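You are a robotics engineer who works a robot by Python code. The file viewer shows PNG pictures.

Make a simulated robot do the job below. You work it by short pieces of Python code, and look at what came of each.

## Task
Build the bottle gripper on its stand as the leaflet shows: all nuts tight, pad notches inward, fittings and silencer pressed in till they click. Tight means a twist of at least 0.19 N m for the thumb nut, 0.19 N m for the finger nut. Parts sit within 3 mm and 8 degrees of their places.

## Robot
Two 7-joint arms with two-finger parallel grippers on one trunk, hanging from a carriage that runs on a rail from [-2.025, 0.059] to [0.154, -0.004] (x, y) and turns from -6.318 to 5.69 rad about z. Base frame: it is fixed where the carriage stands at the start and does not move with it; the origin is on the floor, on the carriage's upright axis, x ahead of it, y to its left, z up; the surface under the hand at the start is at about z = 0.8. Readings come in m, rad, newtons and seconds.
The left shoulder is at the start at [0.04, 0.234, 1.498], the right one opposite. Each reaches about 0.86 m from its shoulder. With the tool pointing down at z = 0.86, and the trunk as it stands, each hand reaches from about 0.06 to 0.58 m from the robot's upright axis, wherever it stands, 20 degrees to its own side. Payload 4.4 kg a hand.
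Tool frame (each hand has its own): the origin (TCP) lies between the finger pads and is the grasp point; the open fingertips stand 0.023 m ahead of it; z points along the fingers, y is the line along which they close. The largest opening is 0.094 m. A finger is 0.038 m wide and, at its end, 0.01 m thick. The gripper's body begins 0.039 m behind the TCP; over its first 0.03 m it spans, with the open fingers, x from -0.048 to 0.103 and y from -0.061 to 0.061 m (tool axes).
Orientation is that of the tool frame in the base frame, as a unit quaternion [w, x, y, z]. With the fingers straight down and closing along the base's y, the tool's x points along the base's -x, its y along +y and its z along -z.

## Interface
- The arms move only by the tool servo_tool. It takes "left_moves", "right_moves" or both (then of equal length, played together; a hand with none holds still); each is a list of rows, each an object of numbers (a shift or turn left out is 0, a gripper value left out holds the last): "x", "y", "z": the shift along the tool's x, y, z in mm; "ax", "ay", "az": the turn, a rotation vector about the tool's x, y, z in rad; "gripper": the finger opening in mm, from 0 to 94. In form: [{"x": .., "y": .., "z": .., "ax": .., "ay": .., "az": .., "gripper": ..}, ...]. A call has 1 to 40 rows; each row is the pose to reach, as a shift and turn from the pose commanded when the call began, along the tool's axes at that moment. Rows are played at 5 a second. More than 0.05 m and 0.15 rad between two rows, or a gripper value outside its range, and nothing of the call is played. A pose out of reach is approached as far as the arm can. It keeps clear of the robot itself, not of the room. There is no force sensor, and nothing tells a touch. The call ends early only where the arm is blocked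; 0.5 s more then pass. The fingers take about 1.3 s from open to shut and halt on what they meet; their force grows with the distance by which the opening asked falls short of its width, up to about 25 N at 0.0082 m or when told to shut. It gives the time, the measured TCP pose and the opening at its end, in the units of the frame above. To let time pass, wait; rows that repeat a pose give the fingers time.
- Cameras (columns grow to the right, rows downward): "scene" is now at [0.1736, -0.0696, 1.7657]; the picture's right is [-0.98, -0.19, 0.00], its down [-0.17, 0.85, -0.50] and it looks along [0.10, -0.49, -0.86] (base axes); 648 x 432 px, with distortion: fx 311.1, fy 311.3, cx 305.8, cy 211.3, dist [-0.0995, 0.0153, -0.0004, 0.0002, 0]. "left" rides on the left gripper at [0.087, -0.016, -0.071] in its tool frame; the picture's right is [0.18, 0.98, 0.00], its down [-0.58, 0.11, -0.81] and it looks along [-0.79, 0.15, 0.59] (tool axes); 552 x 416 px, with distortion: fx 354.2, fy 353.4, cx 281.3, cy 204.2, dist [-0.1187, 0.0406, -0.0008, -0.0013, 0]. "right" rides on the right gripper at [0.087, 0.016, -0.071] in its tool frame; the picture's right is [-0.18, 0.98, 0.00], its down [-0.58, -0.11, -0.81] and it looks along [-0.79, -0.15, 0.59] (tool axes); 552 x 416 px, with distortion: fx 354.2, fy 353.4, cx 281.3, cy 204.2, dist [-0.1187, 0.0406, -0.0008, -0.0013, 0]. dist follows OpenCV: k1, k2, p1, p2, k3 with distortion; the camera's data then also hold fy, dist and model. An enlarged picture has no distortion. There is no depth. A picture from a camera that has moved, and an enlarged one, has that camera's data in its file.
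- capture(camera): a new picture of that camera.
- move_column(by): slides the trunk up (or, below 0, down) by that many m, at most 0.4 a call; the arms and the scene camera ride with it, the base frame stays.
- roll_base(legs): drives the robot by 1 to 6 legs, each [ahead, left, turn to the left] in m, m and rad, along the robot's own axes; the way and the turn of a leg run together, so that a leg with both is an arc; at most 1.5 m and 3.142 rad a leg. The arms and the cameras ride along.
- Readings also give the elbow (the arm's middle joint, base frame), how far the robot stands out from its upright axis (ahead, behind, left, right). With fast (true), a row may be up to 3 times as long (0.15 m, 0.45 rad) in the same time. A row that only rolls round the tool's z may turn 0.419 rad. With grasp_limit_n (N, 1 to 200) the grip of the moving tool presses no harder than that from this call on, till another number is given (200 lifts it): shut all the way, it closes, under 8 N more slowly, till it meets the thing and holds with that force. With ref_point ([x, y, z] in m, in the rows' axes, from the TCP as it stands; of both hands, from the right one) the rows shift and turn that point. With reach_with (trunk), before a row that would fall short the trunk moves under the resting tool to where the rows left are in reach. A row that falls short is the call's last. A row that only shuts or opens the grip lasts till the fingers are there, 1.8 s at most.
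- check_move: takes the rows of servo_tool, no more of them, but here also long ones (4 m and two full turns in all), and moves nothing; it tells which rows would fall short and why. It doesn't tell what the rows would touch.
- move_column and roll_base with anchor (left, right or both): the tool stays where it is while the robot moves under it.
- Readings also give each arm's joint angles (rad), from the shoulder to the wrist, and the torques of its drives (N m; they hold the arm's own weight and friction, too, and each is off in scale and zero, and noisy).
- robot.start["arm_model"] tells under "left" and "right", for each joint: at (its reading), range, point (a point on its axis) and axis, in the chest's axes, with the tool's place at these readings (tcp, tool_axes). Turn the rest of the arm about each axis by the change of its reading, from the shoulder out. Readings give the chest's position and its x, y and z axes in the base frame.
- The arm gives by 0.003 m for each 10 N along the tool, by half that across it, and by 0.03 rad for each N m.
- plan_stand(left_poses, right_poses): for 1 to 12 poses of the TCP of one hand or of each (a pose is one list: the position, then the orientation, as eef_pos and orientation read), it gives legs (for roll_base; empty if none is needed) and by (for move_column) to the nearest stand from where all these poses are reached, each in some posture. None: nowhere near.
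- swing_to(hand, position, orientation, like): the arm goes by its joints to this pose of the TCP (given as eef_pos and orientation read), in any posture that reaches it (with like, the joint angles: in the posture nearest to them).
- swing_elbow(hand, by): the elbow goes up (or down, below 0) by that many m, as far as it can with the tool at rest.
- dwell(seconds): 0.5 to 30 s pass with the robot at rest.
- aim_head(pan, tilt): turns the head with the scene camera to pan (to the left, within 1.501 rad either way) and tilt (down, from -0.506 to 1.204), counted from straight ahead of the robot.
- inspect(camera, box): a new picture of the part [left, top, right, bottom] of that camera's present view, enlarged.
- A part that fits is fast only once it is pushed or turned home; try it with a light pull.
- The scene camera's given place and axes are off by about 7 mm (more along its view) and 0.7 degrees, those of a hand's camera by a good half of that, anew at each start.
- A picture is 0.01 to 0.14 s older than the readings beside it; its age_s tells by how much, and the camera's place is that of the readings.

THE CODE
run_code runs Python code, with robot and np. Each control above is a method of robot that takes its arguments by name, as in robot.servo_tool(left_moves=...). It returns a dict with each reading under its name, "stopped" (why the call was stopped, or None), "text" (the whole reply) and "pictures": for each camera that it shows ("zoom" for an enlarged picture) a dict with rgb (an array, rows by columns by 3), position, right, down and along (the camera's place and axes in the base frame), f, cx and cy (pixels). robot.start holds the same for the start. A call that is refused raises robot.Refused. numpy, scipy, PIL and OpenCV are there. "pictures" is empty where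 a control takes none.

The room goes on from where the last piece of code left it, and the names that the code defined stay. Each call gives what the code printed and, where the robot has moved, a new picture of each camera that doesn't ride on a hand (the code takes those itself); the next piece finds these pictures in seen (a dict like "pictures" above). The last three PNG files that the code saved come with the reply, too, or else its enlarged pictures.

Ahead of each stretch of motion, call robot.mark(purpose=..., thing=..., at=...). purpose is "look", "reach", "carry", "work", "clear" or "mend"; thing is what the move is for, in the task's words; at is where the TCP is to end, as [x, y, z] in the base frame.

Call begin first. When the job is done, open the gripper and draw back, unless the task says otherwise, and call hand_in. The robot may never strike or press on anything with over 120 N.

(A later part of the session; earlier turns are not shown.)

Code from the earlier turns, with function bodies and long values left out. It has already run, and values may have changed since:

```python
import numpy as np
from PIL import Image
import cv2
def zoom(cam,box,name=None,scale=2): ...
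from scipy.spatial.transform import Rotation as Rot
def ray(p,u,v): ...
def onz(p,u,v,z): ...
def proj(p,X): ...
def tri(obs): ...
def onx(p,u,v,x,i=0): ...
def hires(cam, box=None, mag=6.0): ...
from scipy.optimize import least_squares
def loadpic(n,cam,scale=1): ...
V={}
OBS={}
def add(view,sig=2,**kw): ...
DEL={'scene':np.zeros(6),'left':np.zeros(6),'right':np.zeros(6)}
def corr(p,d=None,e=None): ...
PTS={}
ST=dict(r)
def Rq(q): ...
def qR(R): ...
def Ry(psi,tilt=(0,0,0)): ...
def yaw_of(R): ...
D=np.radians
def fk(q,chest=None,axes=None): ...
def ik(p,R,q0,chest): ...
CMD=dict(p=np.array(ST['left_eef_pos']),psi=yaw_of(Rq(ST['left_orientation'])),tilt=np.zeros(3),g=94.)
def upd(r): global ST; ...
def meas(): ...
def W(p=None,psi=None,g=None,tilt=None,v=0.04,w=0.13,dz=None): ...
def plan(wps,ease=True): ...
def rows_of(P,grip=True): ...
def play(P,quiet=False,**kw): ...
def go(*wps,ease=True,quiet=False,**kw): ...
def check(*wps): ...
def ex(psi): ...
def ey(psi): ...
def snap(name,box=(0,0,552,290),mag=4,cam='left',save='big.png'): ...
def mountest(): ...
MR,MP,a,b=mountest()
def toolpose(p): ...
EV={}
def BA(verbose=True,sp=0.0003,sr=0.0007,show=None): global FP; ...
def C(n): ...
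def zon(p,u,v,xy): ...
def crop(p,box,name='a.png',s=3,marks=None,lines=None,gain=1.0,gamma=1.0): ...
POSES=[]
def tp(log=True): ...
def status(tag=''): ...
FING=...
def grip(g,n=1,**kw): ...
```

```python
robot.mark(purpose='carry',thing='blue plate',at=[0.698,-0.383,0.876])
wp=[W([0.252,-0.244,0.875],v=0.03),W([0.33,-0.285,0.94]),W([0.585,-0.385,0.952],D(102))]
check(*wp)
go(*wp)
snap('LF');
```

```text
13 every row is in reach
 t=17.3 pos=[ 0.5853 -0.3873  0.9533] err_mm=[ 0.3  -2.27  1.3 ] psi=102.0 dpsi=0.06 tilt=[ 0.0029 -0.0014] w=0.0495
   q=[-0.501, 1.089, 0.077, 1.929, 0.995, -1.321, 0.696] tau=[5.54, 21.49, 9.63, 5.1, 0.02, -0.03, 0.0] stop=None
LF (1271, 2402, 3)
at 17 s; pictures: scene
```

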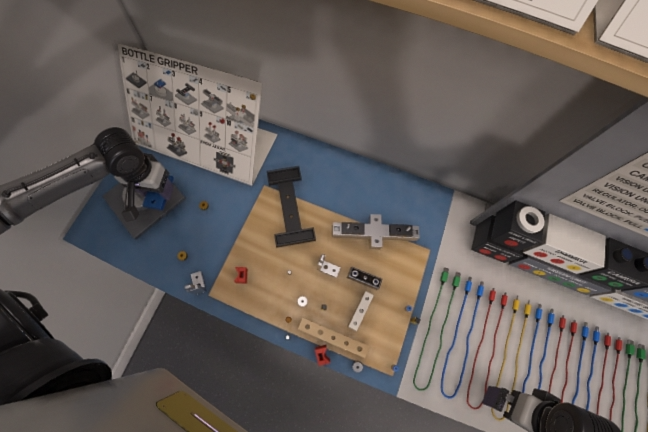

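View /workdir/runs/start0/big.png

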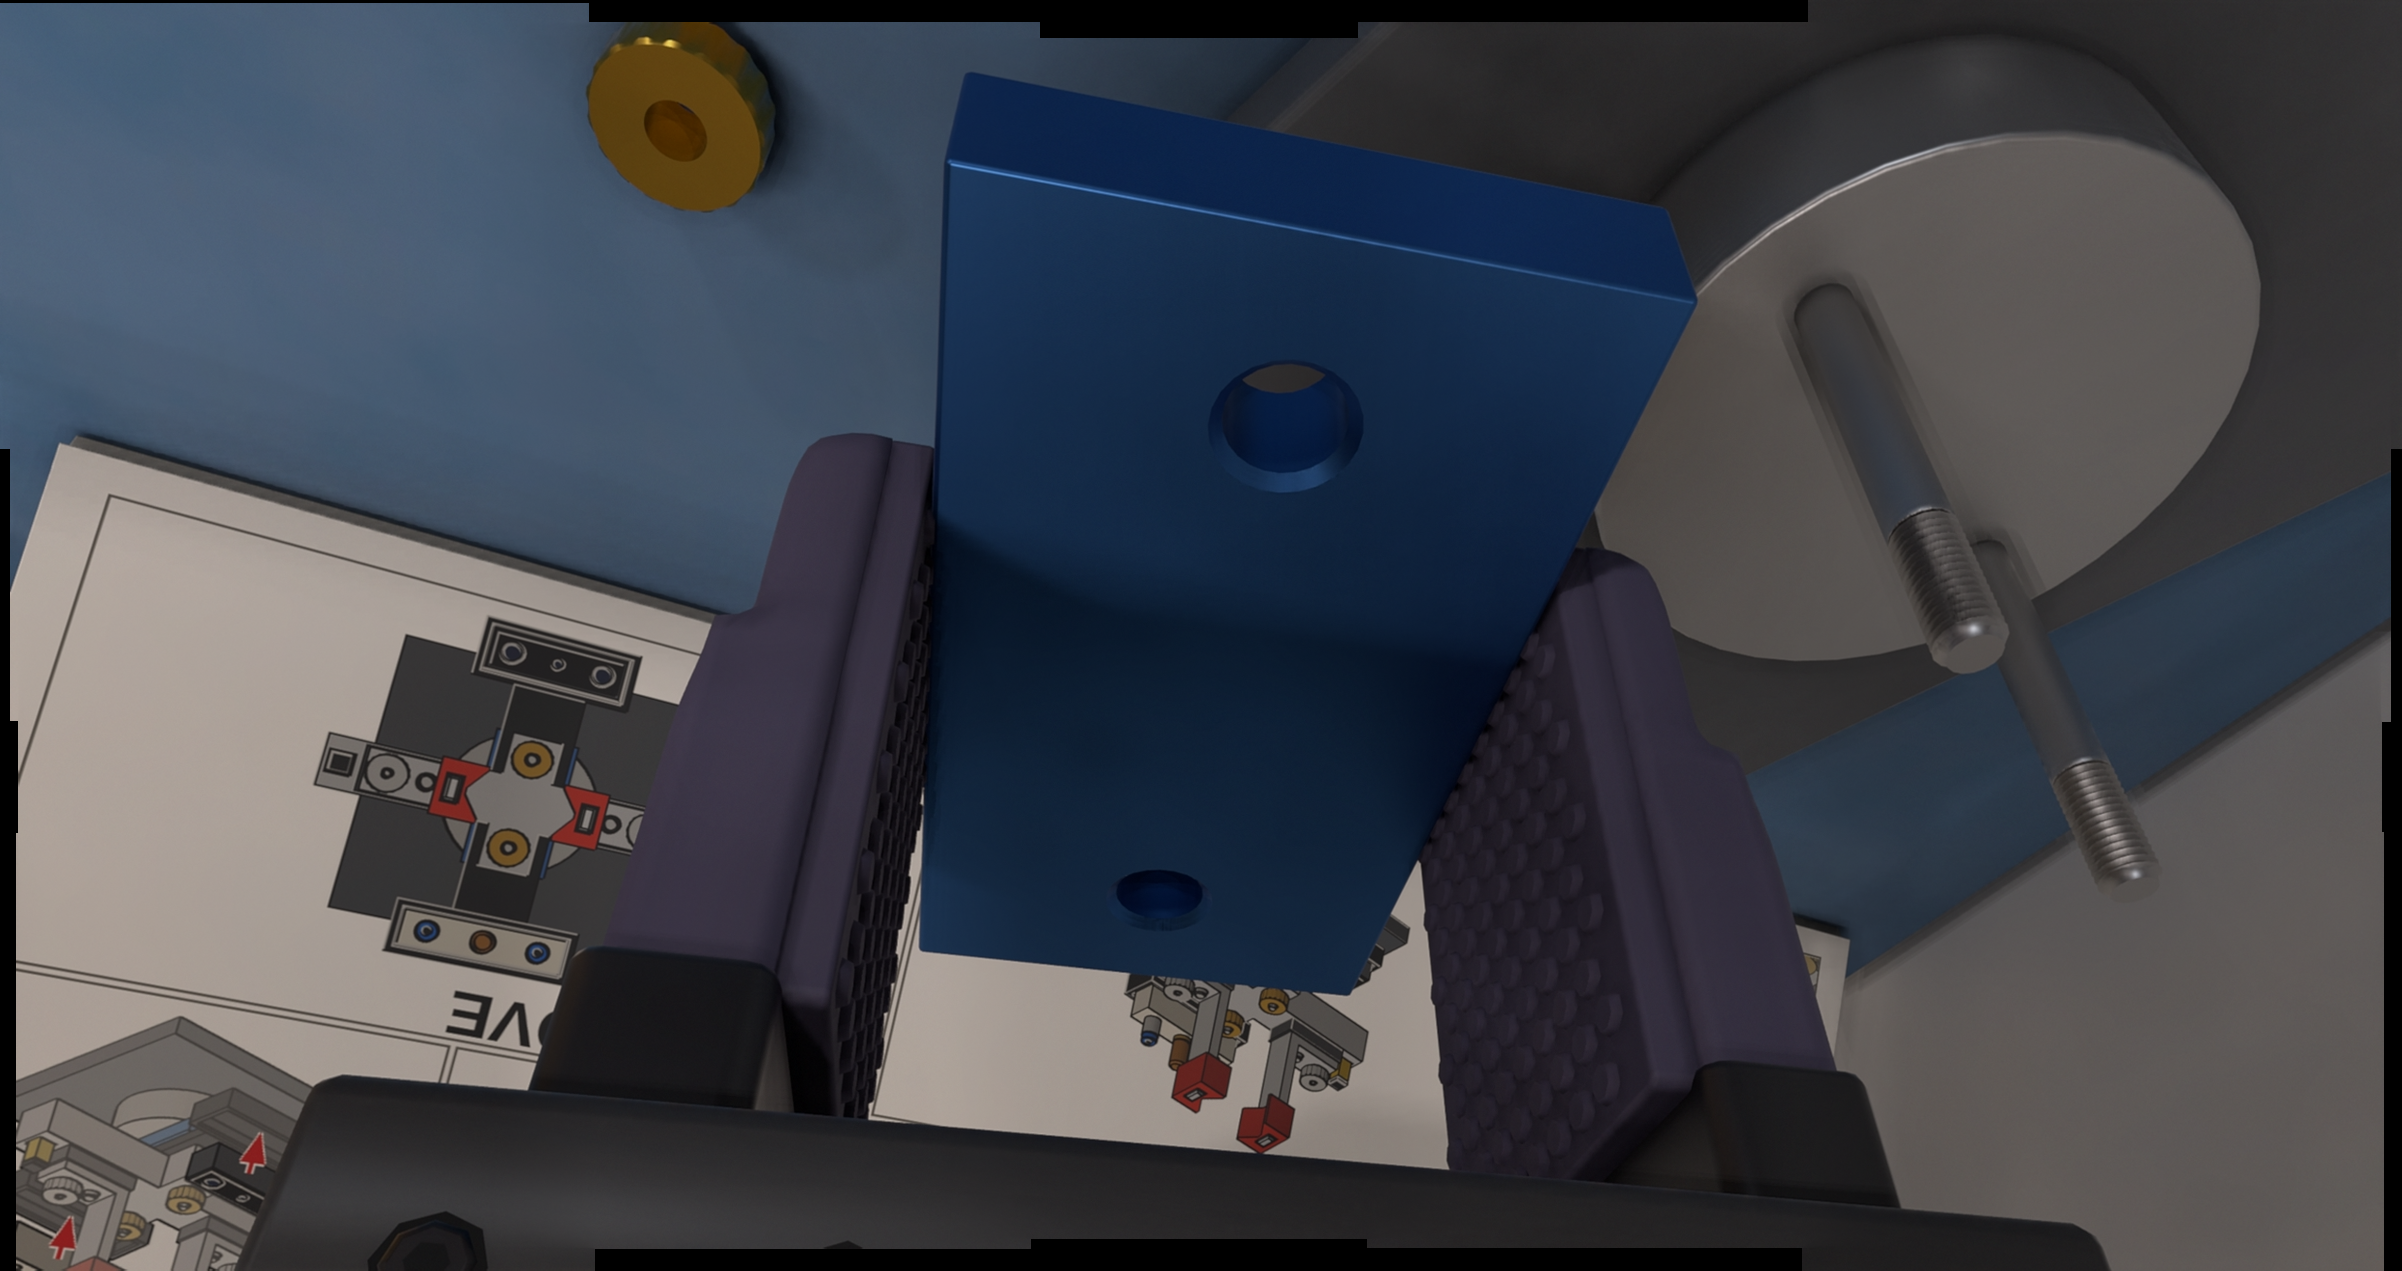

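```python
SD=snap('SD',[95,150,430,385],6,'scene',save='bigs.png')
crop('LF',[1860,480,2200,920],'a.png',3,gain=1.8)
crop('LF',[1740,250,2060,620],'b.png',3,gain=2.2)
print(V['LD']['position'],V['LE']['position'],POSES[-3][0],POSES[-2][0])
```

```text
SD (1528, 2176, 3)
[ 0.2219 -0.1594  0.907 ] [ 0.2217 -0.1592  0.907 ] [ 0.2219 -0.1594  0.907 ] [ 0.2217 -0.1592  0.907 ]
at 17 s; pictures: a.png, b.png
```

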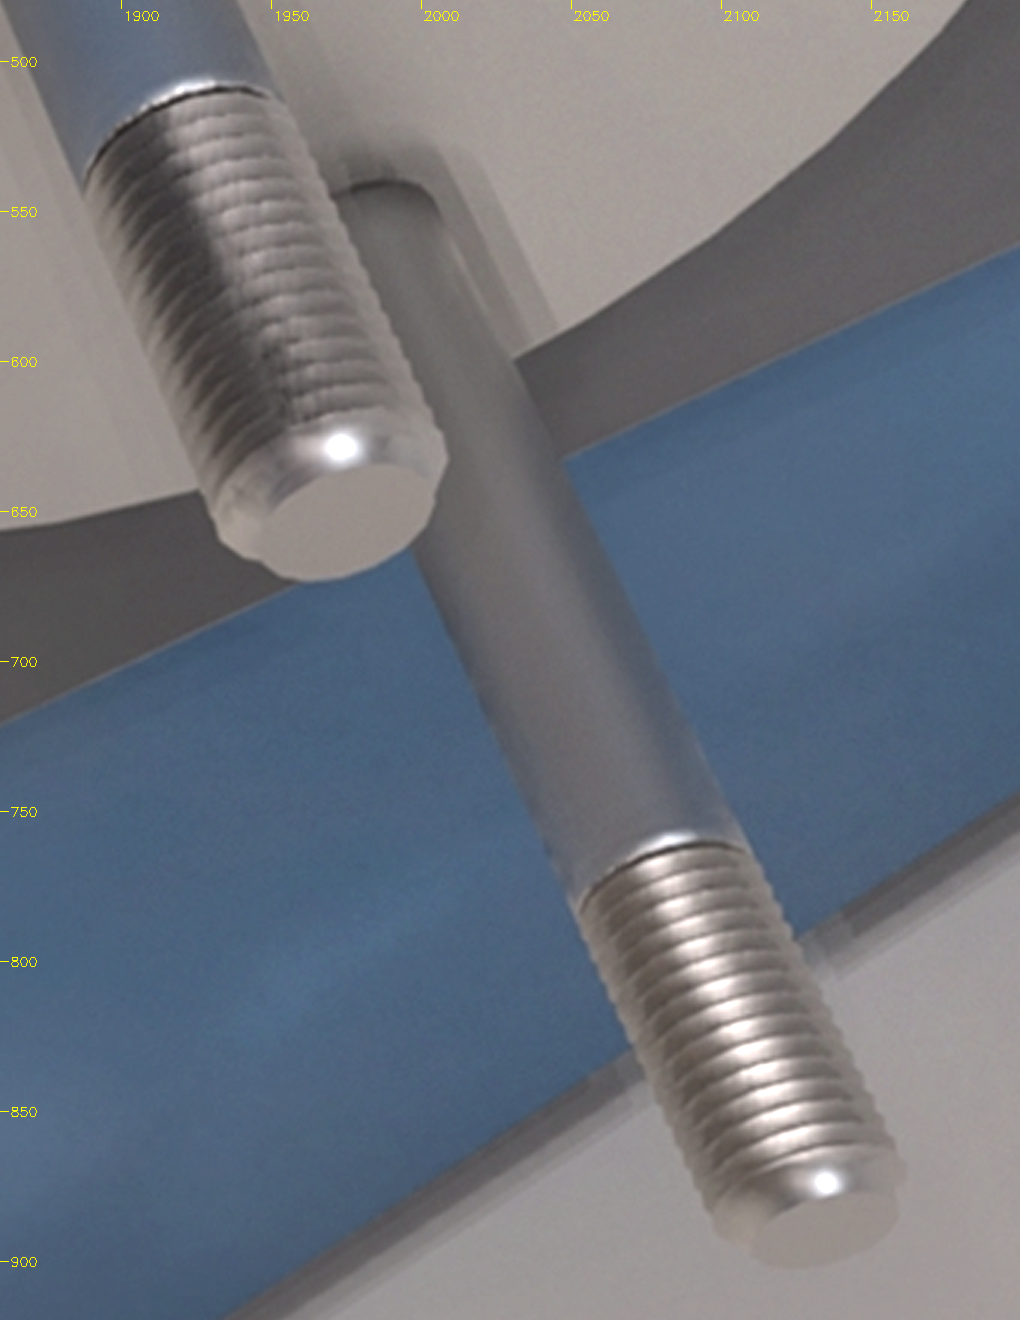

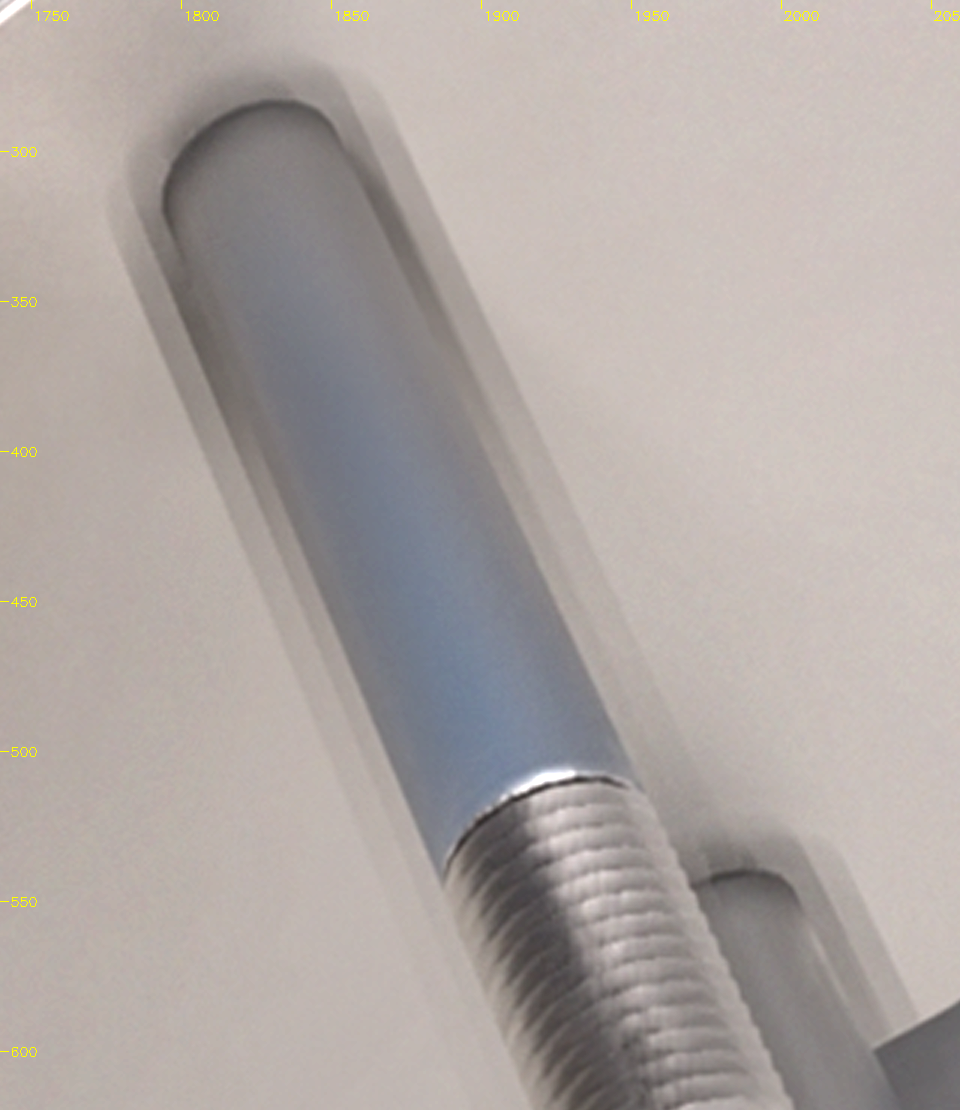

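```python
add('LF',st_b=(1975,654),st_a=(2134.3,890.7),nut1=(675,131))
add('LF',3,st_bb=(1825,309.3),st_ab=(1984,557))
add('SC',st_ab=(306,236),st_bb=(379,323)); add('s14',3,st_ab=(593,333),st_bb=(726,441))
CONS=[lambda P:[(np.linalg.norm(P['st_a']-P['st_b'])-0.06)/0.0002,(P['st_a'][2]-P['st_b'][2])/0.0002,(P['st_ab'][2]-P['st_bb'][2])/0.0002,*((P['st_a']-P['st_ab'])[:2]/0.0001),*((P['st_b']-P['st_bb'])[:2]/0.0001)],
      lambda P:[(np.linalg.norm(P['bl_a']-P['bl_b'])-0.06)/0.0002,(np.linalg.norm(P['c_hn']-P['c_hf'])-0.06)/0.0002,(np.linalg.norm(P['h_hn']-P['h_hf'])-0.06)/0.0002],
      lambda P:[(P[k][2]-P['bl_a'][2])/0.0003 for k in('bl_b','bl_c1','bl_c2','bl_c3','bl_c4')]+[*((P['bl_c3']-P['bl_c3b'])[:2]/0.0003),*((P['bl_c4']-P['bl_c4b'])[:2]/0.0003)],
      lambda P:[(P[k][2]-P['mat_np'][2])/0.0004 for k in('mat_fp','h_npnb','h_nmnb','h_fmnb','c_pnb','bl_c3b','bl_c4b')]+[(P['c_hn'][2]-P['c_hf'][2])/0.0002,(P['c_dp'][2]-P['c_dm'][2])/0.0002,(P['h_hn'][2]-P['h_hf'][2])/0.0002]]
def BA(verbose=True,sp=0.0002,sr=0.0004,show=None):
    global FP
    names=[n for n in OBS if len(OBS[n])>=2]
    X0=[PTS.get(n,tri([(C(v),u,w) for v,u,w,s in OBS[n]])[0]) for n in names]
    cams=['scene','left','right']
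    used=sorted({o[0] for n in names for o in OBS[n]})
    key={v:(V[v]['cam'],)+tuple(np.round(V[v]['position'],4)) for v in used}; keys=sorted(set(key.values())); nk=len(keys)
    byv={v:np.array([(i,u,w,s) for i,n in enumerate(names) for vv,u,w,s in OBS[n] if vv==v]) for v in used}
    o1=22; o2=o1+6*nk
    Mm=MR.as_matrix()
    def f(x):
        Dl={c:x[6*i:6*i+6] for i,c in enumerate(cams)}; E=x[o1:o2].reshape(-1,6); X=x[o2:].reshape(-1,3)
        res=[x[0:3]/0.007,x[3:6]/0.008,x[6:9]/0.003,x[9:12]/0.005,x[12:15]/0.003,x[15:18]/0.005,(x[18:22]-[0.0185,0.0225,-0.028,0.001])/[0.0007,0.0007,0.005,0.001],(E/[sp,sp,sp,sr,sr,sr]).ravel()]
        for v in used:
            a=byv[v]; Cv=corr(V[v],Dl[V[v]['cam']],E[keys.index(key[v])])
            res.append(((proj(Cv,X[a[:,0].astype(int)])-a[:,1:3])/a[:,3:4]).ravel())
        P=dict(zip(names,X))
        for c in CONS: res.append(np.array(c(P)))
        xf,zt,zb,c=x[18:22]
        Cv=corr(dict(V['LA'],position=MP,right=Mm[:,0],down=Mm[:,1],along=Mm[:,2]),Dl['left'])
        XF=np.array([[xf if k[0]=='f' else -xf,sg*(w/2+c),zt if k[1]=='t' else zb] for v,w,sg,k,u,vv in FING])
        res.append(((proj(Cv,XF)-np.array([a[4:] for a in FING]))/4).ravel())
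        return np.concatenate(res)
    x0=np.concatenate([np.concatenate([DEL[c] for c in cams]),[0.0185,0.0225,-0.028,0.001],np.zeros(6*nk),np.ravel(X0)])
    s=least_squares(f,x0,loss='soft_l1',x_scale=0.001,max_nfev=40)
    for i,c in enumerate(cams): DEL[c]=s.x[6*i:6*i+6]
    for v in used: EV[v]=s.x[o1:o2].reshape(-1,6)[keys.index(key[v])]
    for i,n in enumerate(names): PTS[n]=s.x[o2+3*i:o2+3+3*i]
    FP=s.x[18:22]
    cov=np.linalg.inv(s.jac.T@s.jac); sd=np.sqrt(np.diag(cov))
    print('cost',s.cost,'n',len(s.fun)-len(s.x),{c:(DEL[c]*1000).round(2) for c in cams},'sd left',(sd[6:12]*1000).round(2),'fing',FP)
    if verbose:
        for v in used:
            if V[v]['cam']=='left' or v[0]=='S': print(v,(EV[v]*1000).round(2))
        for i,n in enumerate(names):
            if show is None or n.startswith(show): print(n,PTS[n],(sd[o2+3*i:o2+3*i+3]*1000).round(1),[(v,float(np.linalg.norm(proj(corr(V[v],None,EV[v]),PTS[n])[0]-[u,w]).round(1))) for v,u,w,s in OBS[n]])
BA(show=('st_','bl','nut','mat'))
def CT(n):
    # camera in the tool frame
    p=V[n] if isinstance(n,str) else n; Mm=MR.as_matrix()
    return corr(dict(p,position=MP,right=Mm[:,0],down=Mm[:,1],along=Mm[:,2]))
def pnp(cam,X,uv,x0,free=(0,1,2,3,4,5),R_base=Rot.identity()):
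    X=np.array(X,float); uv=np.array(uv,float); x0=np.array(x0,float); free=list(free)
    def full(y): x=x0.copy(); x[free]=y; return x
    def f(y): x=full(y); return (proj(cam,(Rot.from_rotvec(x[3:])*R_base).apply(X)+x[:3])-uv).ravel()
    s=least_squares(f,x0[free],x_scale=0.001,loss='soft_l1',f_scale=2)
    return full(s.x),s.fun.reshape(-1,2).round(1)
# plate in the tool frame (origin: centre of top face, z down)
Xb=[[.045,-.025,0],[.045,.025,0],[-.045,-.025,0],[-.045,.025,0],[.045,-.025,.012],[.045,.025,.012],[.03,0,0],[-.03,0,0]]
print(pnp(CT('LF'),Xb,[(946,162),(1698,301),(919,951),(1351,996),(967,71),(1667,208),(1286,426),(1160,900)],[0,0,0.015,0,0,0]))
```

```text
cost 54.521692986835035 n 369 {'scene': array([  3.66,   1.83,  13.83,  -5.26,   3.96, -10.79]), 'left': array([ 0.3 , -2.88, -3.84, -6.46, -1.58, -3.02]), 'right': array([ 3.27,  2.31,  0.28, -2.67,  3.27,  0.73])} sd left [0.21 0.63 1.19 1.98 1.57 1.08] fing [ 0.0185  0.0226 -0.0281  0.0007]
LA [ 0.25  0.2  -0.02  0.19 -0.36  0.07]
LB [-0.22 -0.36  0.13 -0.21  0.11 -0.31]
LC [-0.42 -0.26 -0.03 -0.13  0.23  0.25]
LD [ 0.19  0.46 -0.05  0.15 -0.13 -0.15]
LF [-0.    0.01 -0.02 -0.02  0.02 -0.  ]
SA [ 0.    0.01  0.04  0.04 -0.05  0.  ]
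SC [-0.02  0.02  0.02  0.07  0.09  0.21]
l10 [ 0.03  0.01  0.02 -0.01 -0.06  0.04]
mat_fp [ 0.3815 -0.5452  0.8079] [0.8 1.2 1.3] [('LA', 0.5), ('SA', 1.1), ('SC', 1.1)]
st_a [ 0.7237 -0.3961  0.9123] [1.1 1.1 1.4] [('SA', 0.9), ('s14', 1.1), ('SC', 1.1), ('LF', 0.9)]
st_b [ 0.6693 -0.371   0.9123] [1.1 1.  1.4] [('SA', 0.1), ('s14', 1.1), ('SC', 1.1), ('LF', 0.8)]
st_c1 [ 0.742  -0.5022  0.8152] [3.9 2.6 6.1] [('SA', 0.8), ('s14', 0.8), ('SC', 1.2)]
st_c2 [ 0.8173 -0.3407  0.8135] [3.8 1.6 5.1] [('SA', 0.4), ('s14', 0.8), ('SC', 1.9)]
st_c3 [ 0.6564 -0.2667  0.8113] [3.1 1.2 5.4] [('SA', 1.5), ('s14', 1.6), ('SC', 1.5)]
st_c4 [ 0.5804 -0.4285  0.8161] [2.8 2.1 5.9] [('SA', 0.6), ('s14', 0.4), ('SC', 0.9)]
nut1 [ 0.5165 -0.4257  0.814 ] [0.5 1.  1.6] [('SA', 0.5), ('s4', 0.4), ('r11', 0.4), ('SC', 0.4), ('LF', 0.1)]
nut2 [ 0.506  -0.2747  0.8088] [1.8 1.2 4.2] [('SA', 1.1), ('s4', 1.1), ('l10', 2.8), ('SC', 1.0)]
bl_c2 [ 0.2307 -0.2902  0.8197] [0.4 0.9 1.2] [('SC', 1.6), ('LC', 0.7), ('s3', 0.4), ('s13', 0.8), ('LD', 0.5)]
mat_np [ 0.3917 -0.2073  0.8079] [0.7 0.9 1.2] [('SC', 0.8), ('LC', 0.8), ('s3', 0.8)]
bl_a [ 0.2534 -0.2721  0.8197] [0.4 0.9 1.2] [('LC', 0.8), ('s3', 0.1), ('LD', 0.5)]
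bl_b [ 0.245  -0.2127  0.8197] [0.4 0.8 1.2] [('LC', 0.7), ('s3', 0.3), ('LD', 0.5)]
bl_c1 [ 0.2798 -0.2833  0.8198] [0.5 1.  1.2] [('LC', 0.7), ('s3', 1.0), ('LD', 0.6)]
bl_c3 [ 0.2185 -0.2016  0.8197] [0.3 0.8 1.2] [('LC', 1.2), ('s3', 0.7), ('s13', 1.7), ('LD', 0.3)]
bl_c4 [ 0.2674 -0.1948  0.8197] [0.4 0.8 1.2] [('LC', 2.0), ('s3', 0.3), ('LD', 1.3)]
bl_c3b [ 0.2185 -0.2016  0.808 ] [0.4 0.8 1.2] [('LD', 0.7), ('LC', 1.0)]
bl_c4b [ 0.2675 -0.1948  0.8079] [0.5 0.8 1.2] [('LD', 0.9), ('LC', 1.9)]
st_bb [ 0.6693 -0.371   0.846 ] [1.1 1.  1.8] [('LF', 1.3), ('SC', 0.7), ('s14', 1.7)]
st_ab [ 0.7237 -0.3961  0.846 ] [1.1 1.1 1.8] [('LF', 5.0), ('SC', 1.9), ('s14', 2.4)]
(array([-0.0005,  0.0002,  0.0168, -0.0007, -0.0029,  0.0019]), array([[ 0.2, -0.9],
       [ 0.5,  0.3],
       [ 0.9,  0.4],
       [-0.3,  0. ],
       [-0. , -0.5],
       [-1.2, -0.4],
       [-0.2,  2.5],
       [ 0.2, -0.5]]))
at 17 s; pictures: none, as the robot has not moved
```

```python
SCEN=(PTS['st_a']+PTS['st_b'])/2; d=PTS['st_b']-PTS['st_a']; SPSI=np.arctan2(d[1],d[0]); print(SCEN,np.degrees(SPSI))
tgt=SCEN+0.0005*ex(SPSI)-0.0002*ey(SPSI); tgt[2]=0.9123+0.0288+0.005
go(W(tgt+[-0.01,0,0.006],SPSI-0.1),W(tgt+[0,0.001,-0.0005],SPSI+0.002,v=0.015))
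snap('LG'); z=zoom('scene',[85,160,193,232],'a.png')
```

```text
[ 0.6965 -0.3836  0.9123] 155.25996025337076
 t=19.4 pos=[ 0.6974 -0.3843  0.9457] err_mm=[ 1.41 -1.72  0.1 ] psi=155.4 dpsi=-0.15 tilt=[-0.0011  0.0025] w=0.0495
   q=[-0.562, 0.962, 0.365, 1.674, 1.028, -1.37, 1.211] tau=[3.71, 22.4, 10.21, 5.08, 0.04, 0.01, -0.04] stop=None
LG (1271, 2402, 3)
at 19 s; pictures: scene, a.png
```

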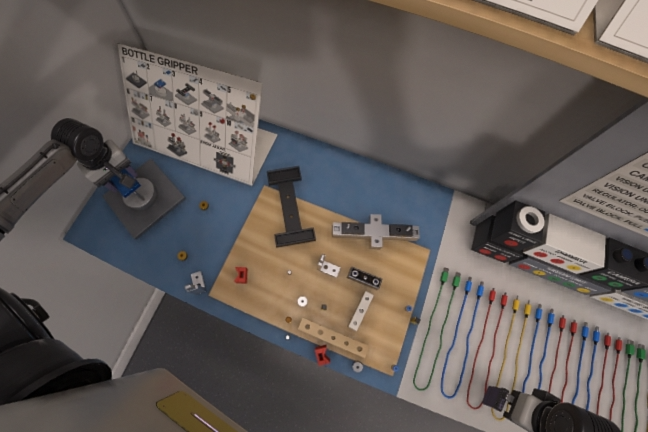

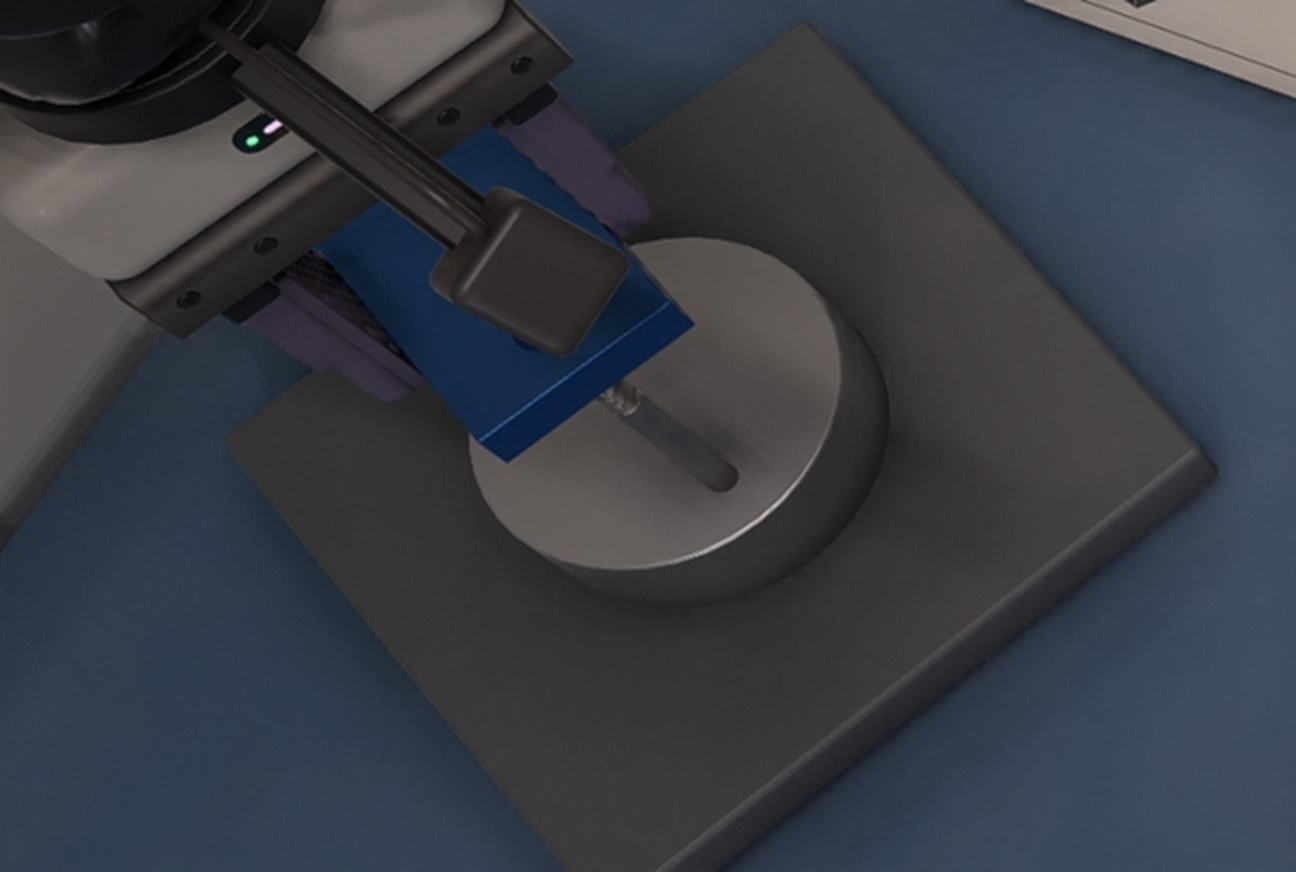

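View /workdir/runs/start0/big.png

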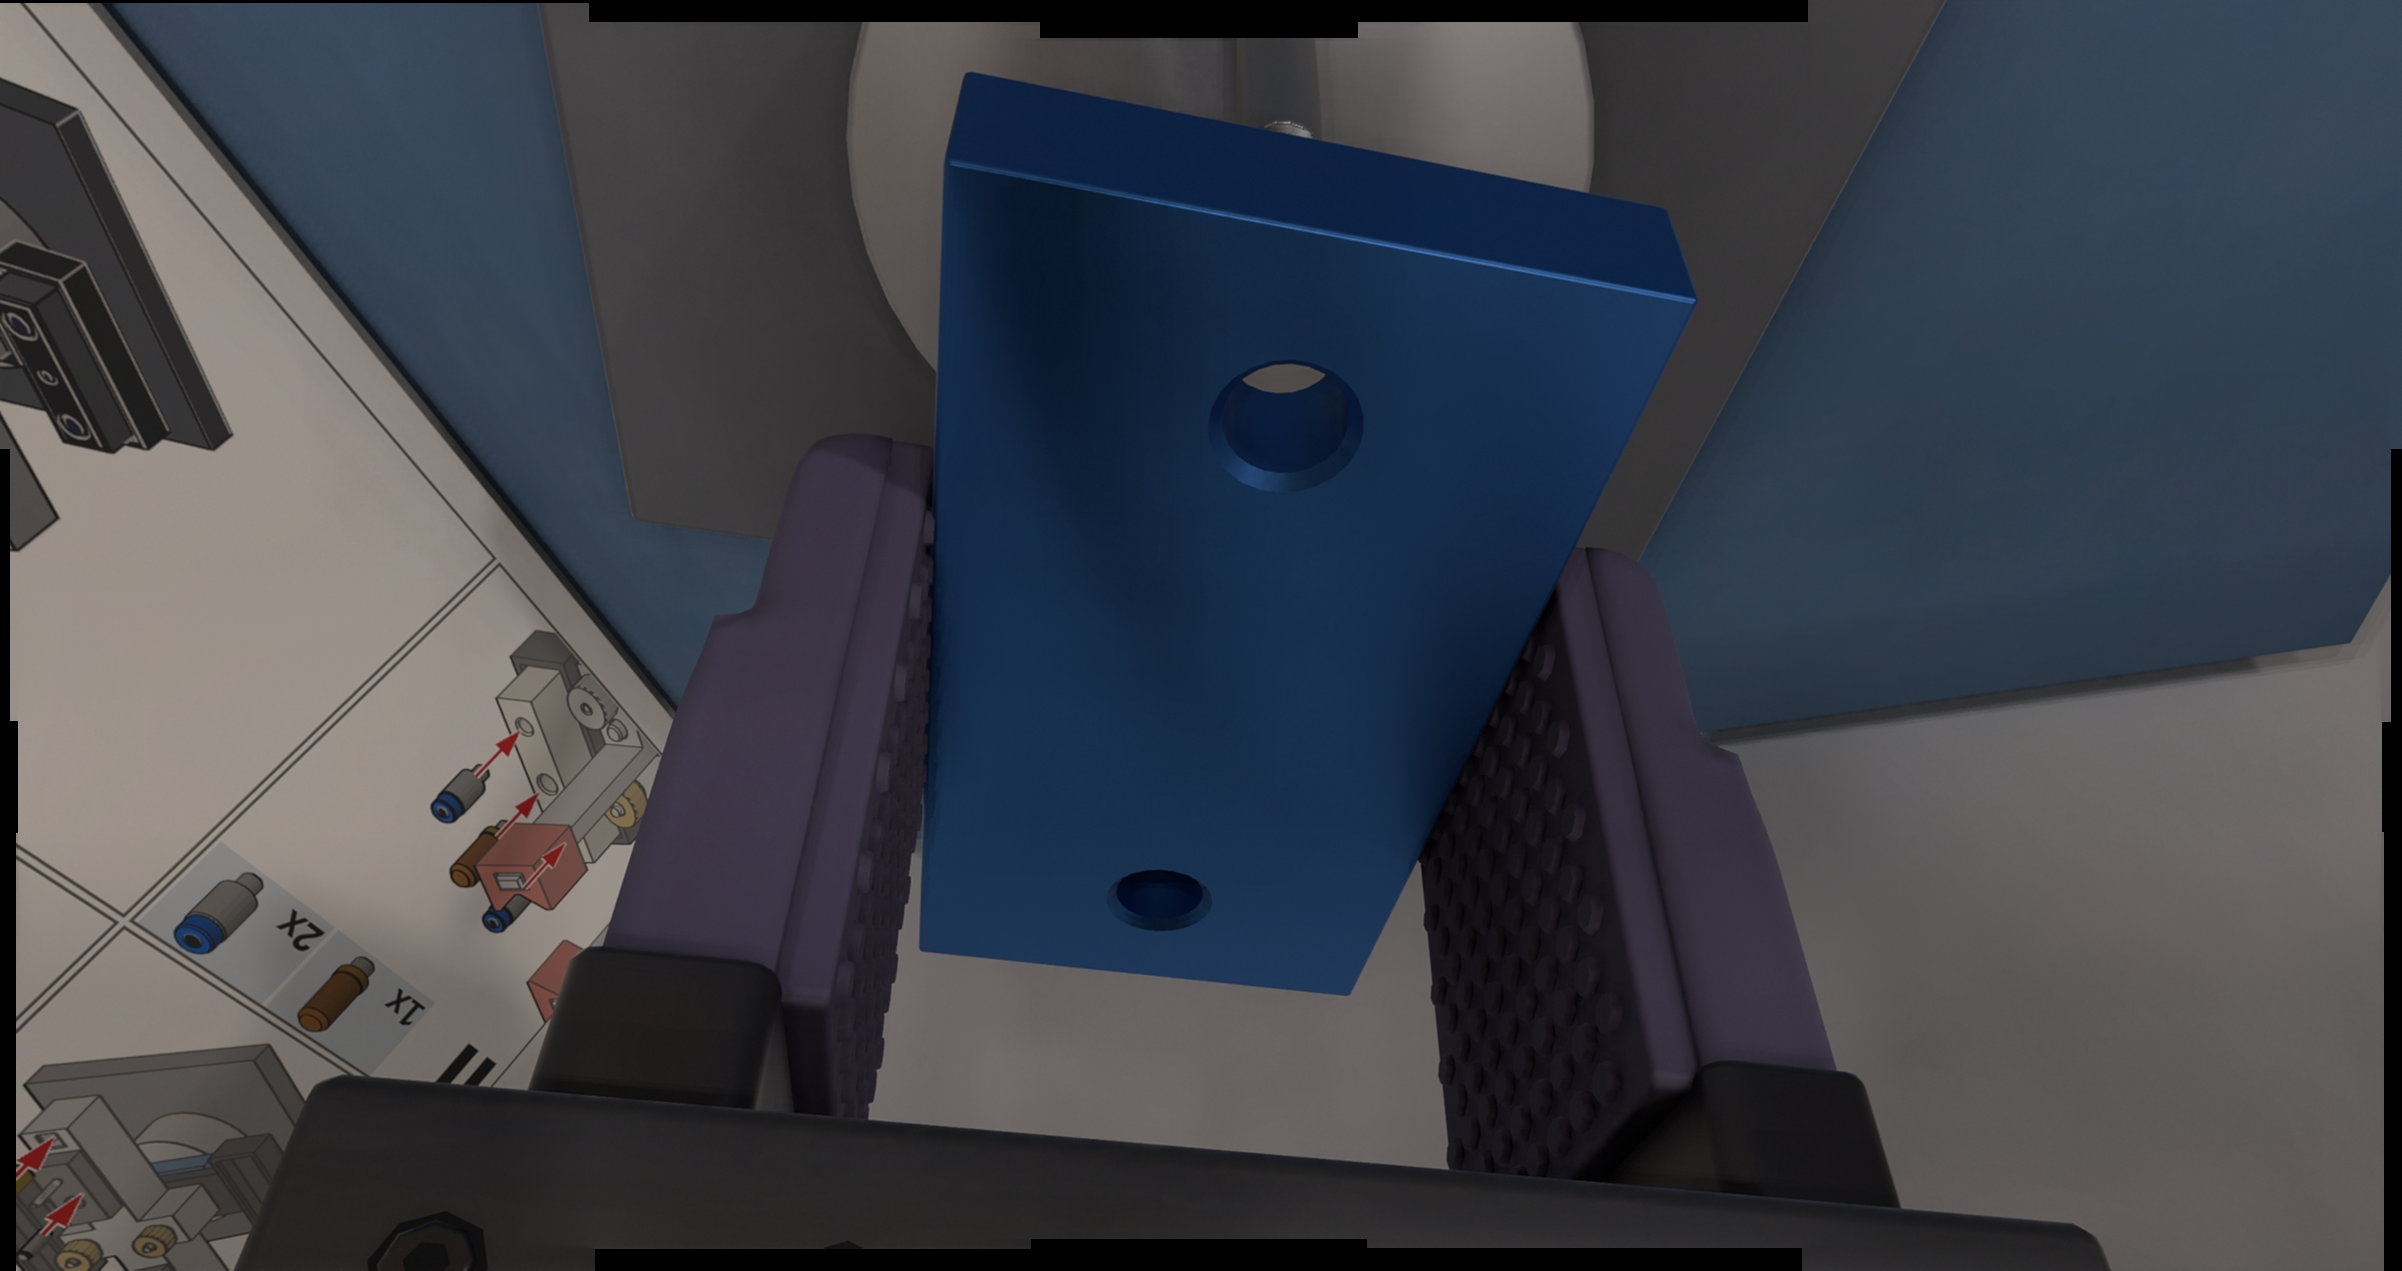

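```python
from scipy.ndimage import map_coordinates, gaussian_filter
def circ(c,r,a0=0,a1=2*np.pi,n=60):
    a=np.linspace(a0,a1,n); return np.array(c)+r*np.stack([np.cos(a),np.sin(a),0*a],1)
def seg(a,b,n=14,m=0.0): return np.array(a)+np.linspace(m,1-m,n)[:,None]*(np.array(b)-np.array(a))
def sil(cam,c,r,z0,z1,n=12):
    d=np.array(c[:2])-cam['position'][:2]; L=np.linalg.norm(d); a=np.arctan2(d[1],d[0]); b=np.arccos(r/L); out=[]
    for s in(1,-1):
        q=np.array(c[:2])+r*np.array([np.cos(a+np.pi+s*b),np.sin(a+np.pi+s*b)]); out.append(seg([*q,z0],[*q,z1],n))
    return out
def near(cam,c,r,span=1.3,n=24,far=False):
    d=cam['position'][:2]-np.array(c[:2]); a=np.arctan2(d[1],d[0])+(np.pi if far else 0); return circ(c,r,a-span,a+span,n)
def over(cam,curves,box=None,name='a.png',s=2,col=(0,255,0),**kw):
    L_=[(col,proj(cam,c)) for c in curves]
    if box is None:
        A=np.vstack([l for _,l in L_]); h,w=cam['rgb'].shape[:2]
        box=[max(0,A[:,0].min()-40),max(0,A[:,1].min()-40),min(w,A[:,0].max()+40),min(h,A[:,1].max()+40)]
        s=min(4,1300/(box[2]-box[0]),1000/(box[3]-box[1]))
    return crop(cam,box,name,s,lines=L_,**kw)
def standm(cam,c=None,psi=None,zt=0.9123,zd=0.846):
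    c=SCEN if c is None else c; psi=SPSI if psi is None else psi; out=[circ([c[0],c[1],zd],0.05)]
    for s in(1,-1):
        q=c+s*0.03*ex(psi)
        out+=sil(cam,q,0.004,zd,zt)+[near(cam,[q[0],q[1],zd],0.004),near(cam,[q[0],q[1],zt-0.018],0.004),circ([q[0],q[1],zt],0.003)]
    return out
over(C('LF'),standm(C('LF')),[1560,100,2300,920],'a.png',1.5,gain=1.6)
over(C('LG'),standm(C('LG')),[800,0,1650,500],'b.png',1.6,gain=1.6);
```

```text
at 19 s; pictures: a.png, b.png
```

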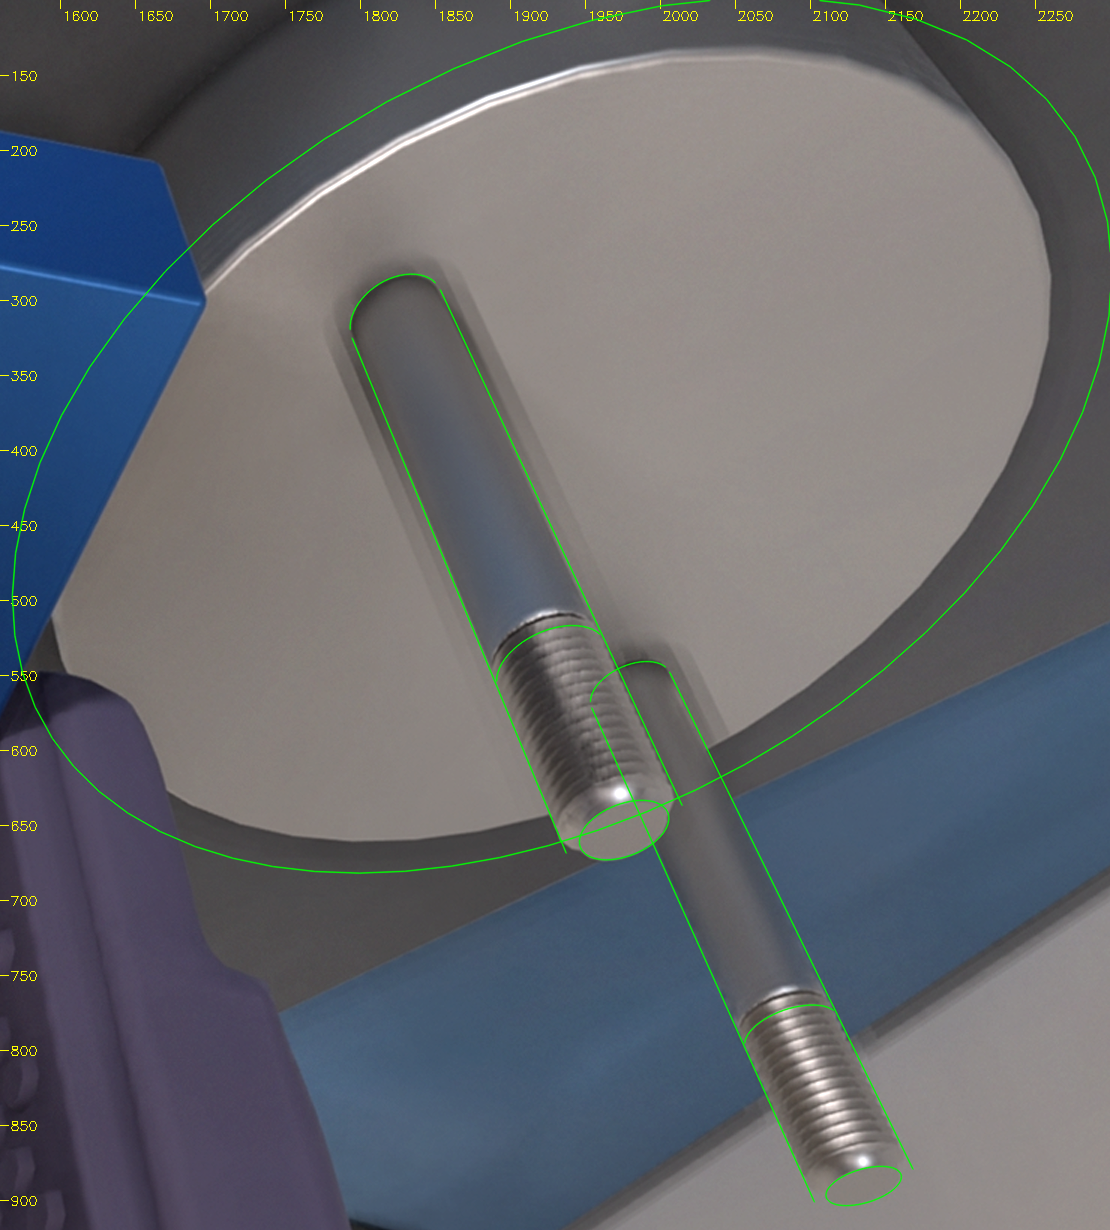

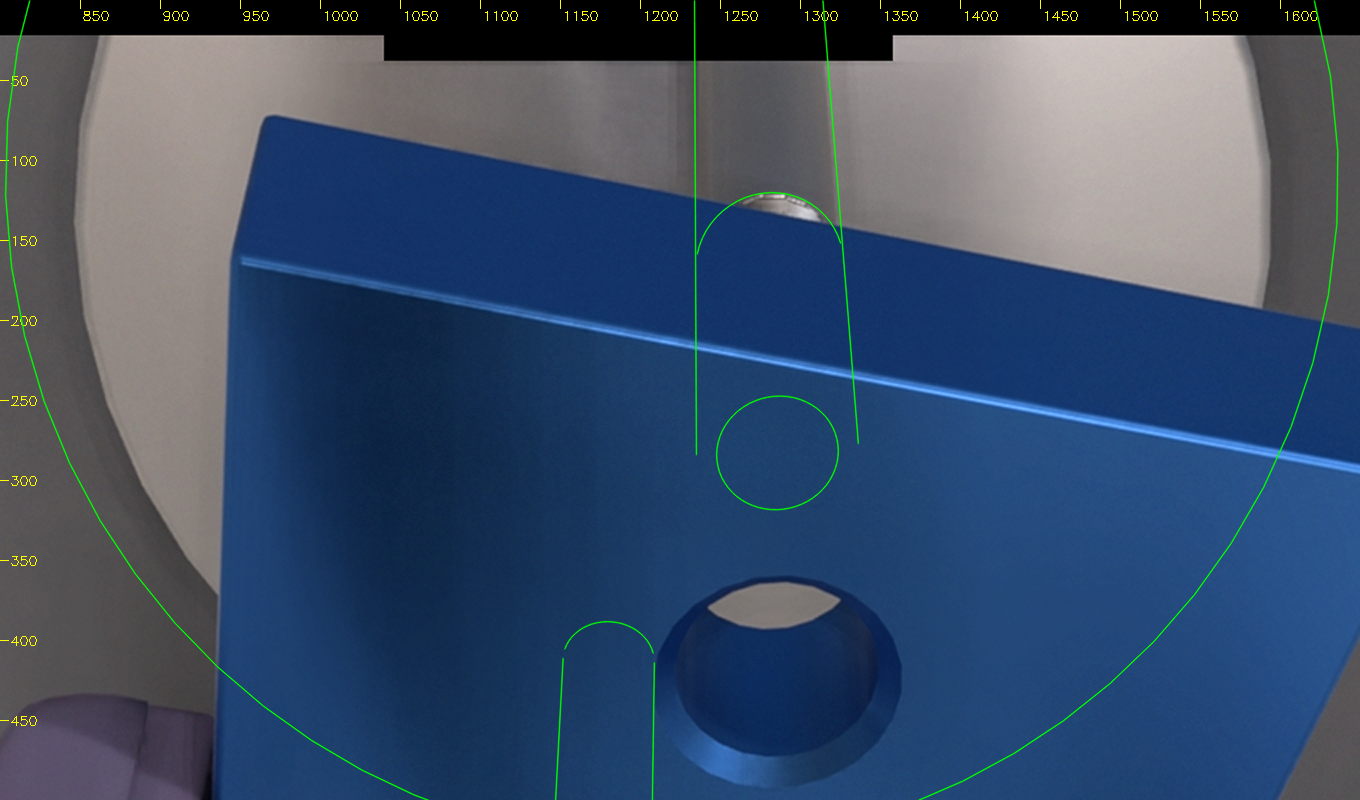

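```python
def blur(cam,s=1.0):
    k='_b%g'%s
    if k not in cam: cam[k]=cv2.GaussianBlur(cam['rgb'].astype(np.float32),(0,0),s)
    return cam[k]
def find_edges(img,uv,nrm,Rr,thr=1.0):
    ts=np.arange(-Rr,Rr+0.01,0.5); tan=np.stack([-nrm[:,1],nrm[:,0]],1); prof=0
    for o in(-2,0,2):
        pp=uv[:,None,:]+ts[None,:,None]*nrm[:,None,:]+o*tan[:,None,:]
        prof=prof+cv2.remap(img,pp[...,0].astype(np.float32),pp[...,1].astype(np.float32),cv2.INTER_LINEAR)/3
    black=(prof.sum(2)<3).any(1)
    g=np.linalg.norm(np.gradient(prof,0.5,axis=1),axis=2)
    sc=g*np.exp(-0.5*(ts/(0.9*Rr))**2); i=np.clip(sc.argmax(1),1,len(ts)-2); k=np.arange(len(uv))
    a,b,c=g[k,i-1],g[k,i],g[k,i+1]; den=a-2*b+c
    off=np.clip(np.where(den<-1e-6,0.5*(a-c)/np.minimum(den,-1e-6),0),-1,1)*0.5
    ok=(b>thr)&(i>1)&(i<len(ts)-2)&~black
    return uv+(ts[i]+off)[:,None]*nrm,ok
def efit(cams,model,x0,sig=None,Rs=(12,7,4,3),thr=1.0,masks=None,name='a.png',verbose=True,**kw):
    # cams: list of cameras; model(cam,x)-> list of 3D polylines
    if isinstance(cams,dict): cams=[cams]
    x=np.array(x0,float); x0=x.copy(); sig=np.full(len(x),0.01) if sig is None else np.array(sig,float)
    for Rr in Rs:
        data=[]
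        for ci,cam in enumerate(cams):
            cs=[proj(cam,c) for c in model(cam,x)]; uv=np.vstack(cs)
            t=np.vstack([np.gradient(c,axis=0) for c in cs]); t/=np.linalg.norm(t,axis=1)[:,None]+1e-12; nr=np.stack([t[:,1],-t[:,0]],1)
            e,ok=find_edges(blur(cam),uv,nr,Rr,thr)
            if masks and masks[ci] is not None: ok&=masks[ci](uv)
            data.append((e,nr,ok))
        def f(y):
            res=[]
            for cam,(e,nr,ok) in zip(cams,data):
                uv=proj(cam,np.vstack(model(cam,y))); res.append((((uv-e)*nr).sum(1))[ok])
            return np.concatenate(res+[(y-x0)/sig])
        s=least_squares(f,x,loss='cauchy',f_scale=max(0.7,Rr/6),x_scale=np.minimum(sig,0.001)); x=s.x
    r=s.fun[:-len(x)]; sd=np.sqrt(np.diag(np.linalg.inv(s.jac.T@s.jac)))
    if verbose: print('fit',x.round(5),'sd',(sd*1000).round(2),'n',len(r),'of',sum(len(d[2]) for d in data),'med',np.median(np.abs(r)).round(2))
    if name: over(cams[0],model(cams[0],x),name=name,marks=data[0][0][data[0][2]] if kw.pop('pts',False) else None,**kw)
    return x
def mF(cam,x):
    c=x[:3]; out=[circ([c[0],c[1],x[4]],x[6],n=120)]
    for s in(1,-1):
        q=c+s*0.03*ex(x[3])
        out+=sil(cam,q,0.004,x[4]+0.03,c[2]-0.02)+[near(cam,[q[0],q[1],x[4]],0.004),near(cam,[q[0],q[1],x[5]],0.004),circ([q[0],q[1],c[2]],0.003,n=24)]
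    return out
xF=efit(C('LF'),mF,[*SCEN,SPSI,0.846,0.8928,0.045],Rs=(8,5,3),gain=1.6)
def mG(cam,x):
    c=x[:3]; q=c+0.03*ex(xF[3])
    return [circ([c[0],c[1],c[2]+xF[4]-xF[2]],xF[6],n=200),near(cam,[q[0],q[1],c[2]+xF[5]-xF[2]],0.004,0.5)]
xG=efit(C('LG'),mG,xF[:3],sig=[.01,.01,.001],Rs=(16,10,5,3),name='b.png',masks=[lambda uv:(uv[:,1]<np.where(uv[:,0]<935,360,70+(uv[:,0]-965)*0.195))&(uv[:,1]>30)],gain=1.6)
t,Rt=tp(); print('stand in tool',Rt.inv().apply(xF[:3]-t),Rt.inv().apply(xG-t),np.degrees(xF[3]))
```

```text
fit [ 0.6974 -0.3841  0.9115  2.7113  0.8447  0.8918  0.0453] sd [0.13 0.08 0.11 0.95 0.17 0.13 0.05] n 281 of 312 med 0.56
fit [ 0.6974 -0.3837  0.9124] sd [0.07 0.04 0.14] n 66 of 224 med 0.53
stand in tool [0.     0.0002 0.0342] [0.0002 0.0006 0.0333] 155.34862440707926
at 19 s; pictures: a.png, b.png
```

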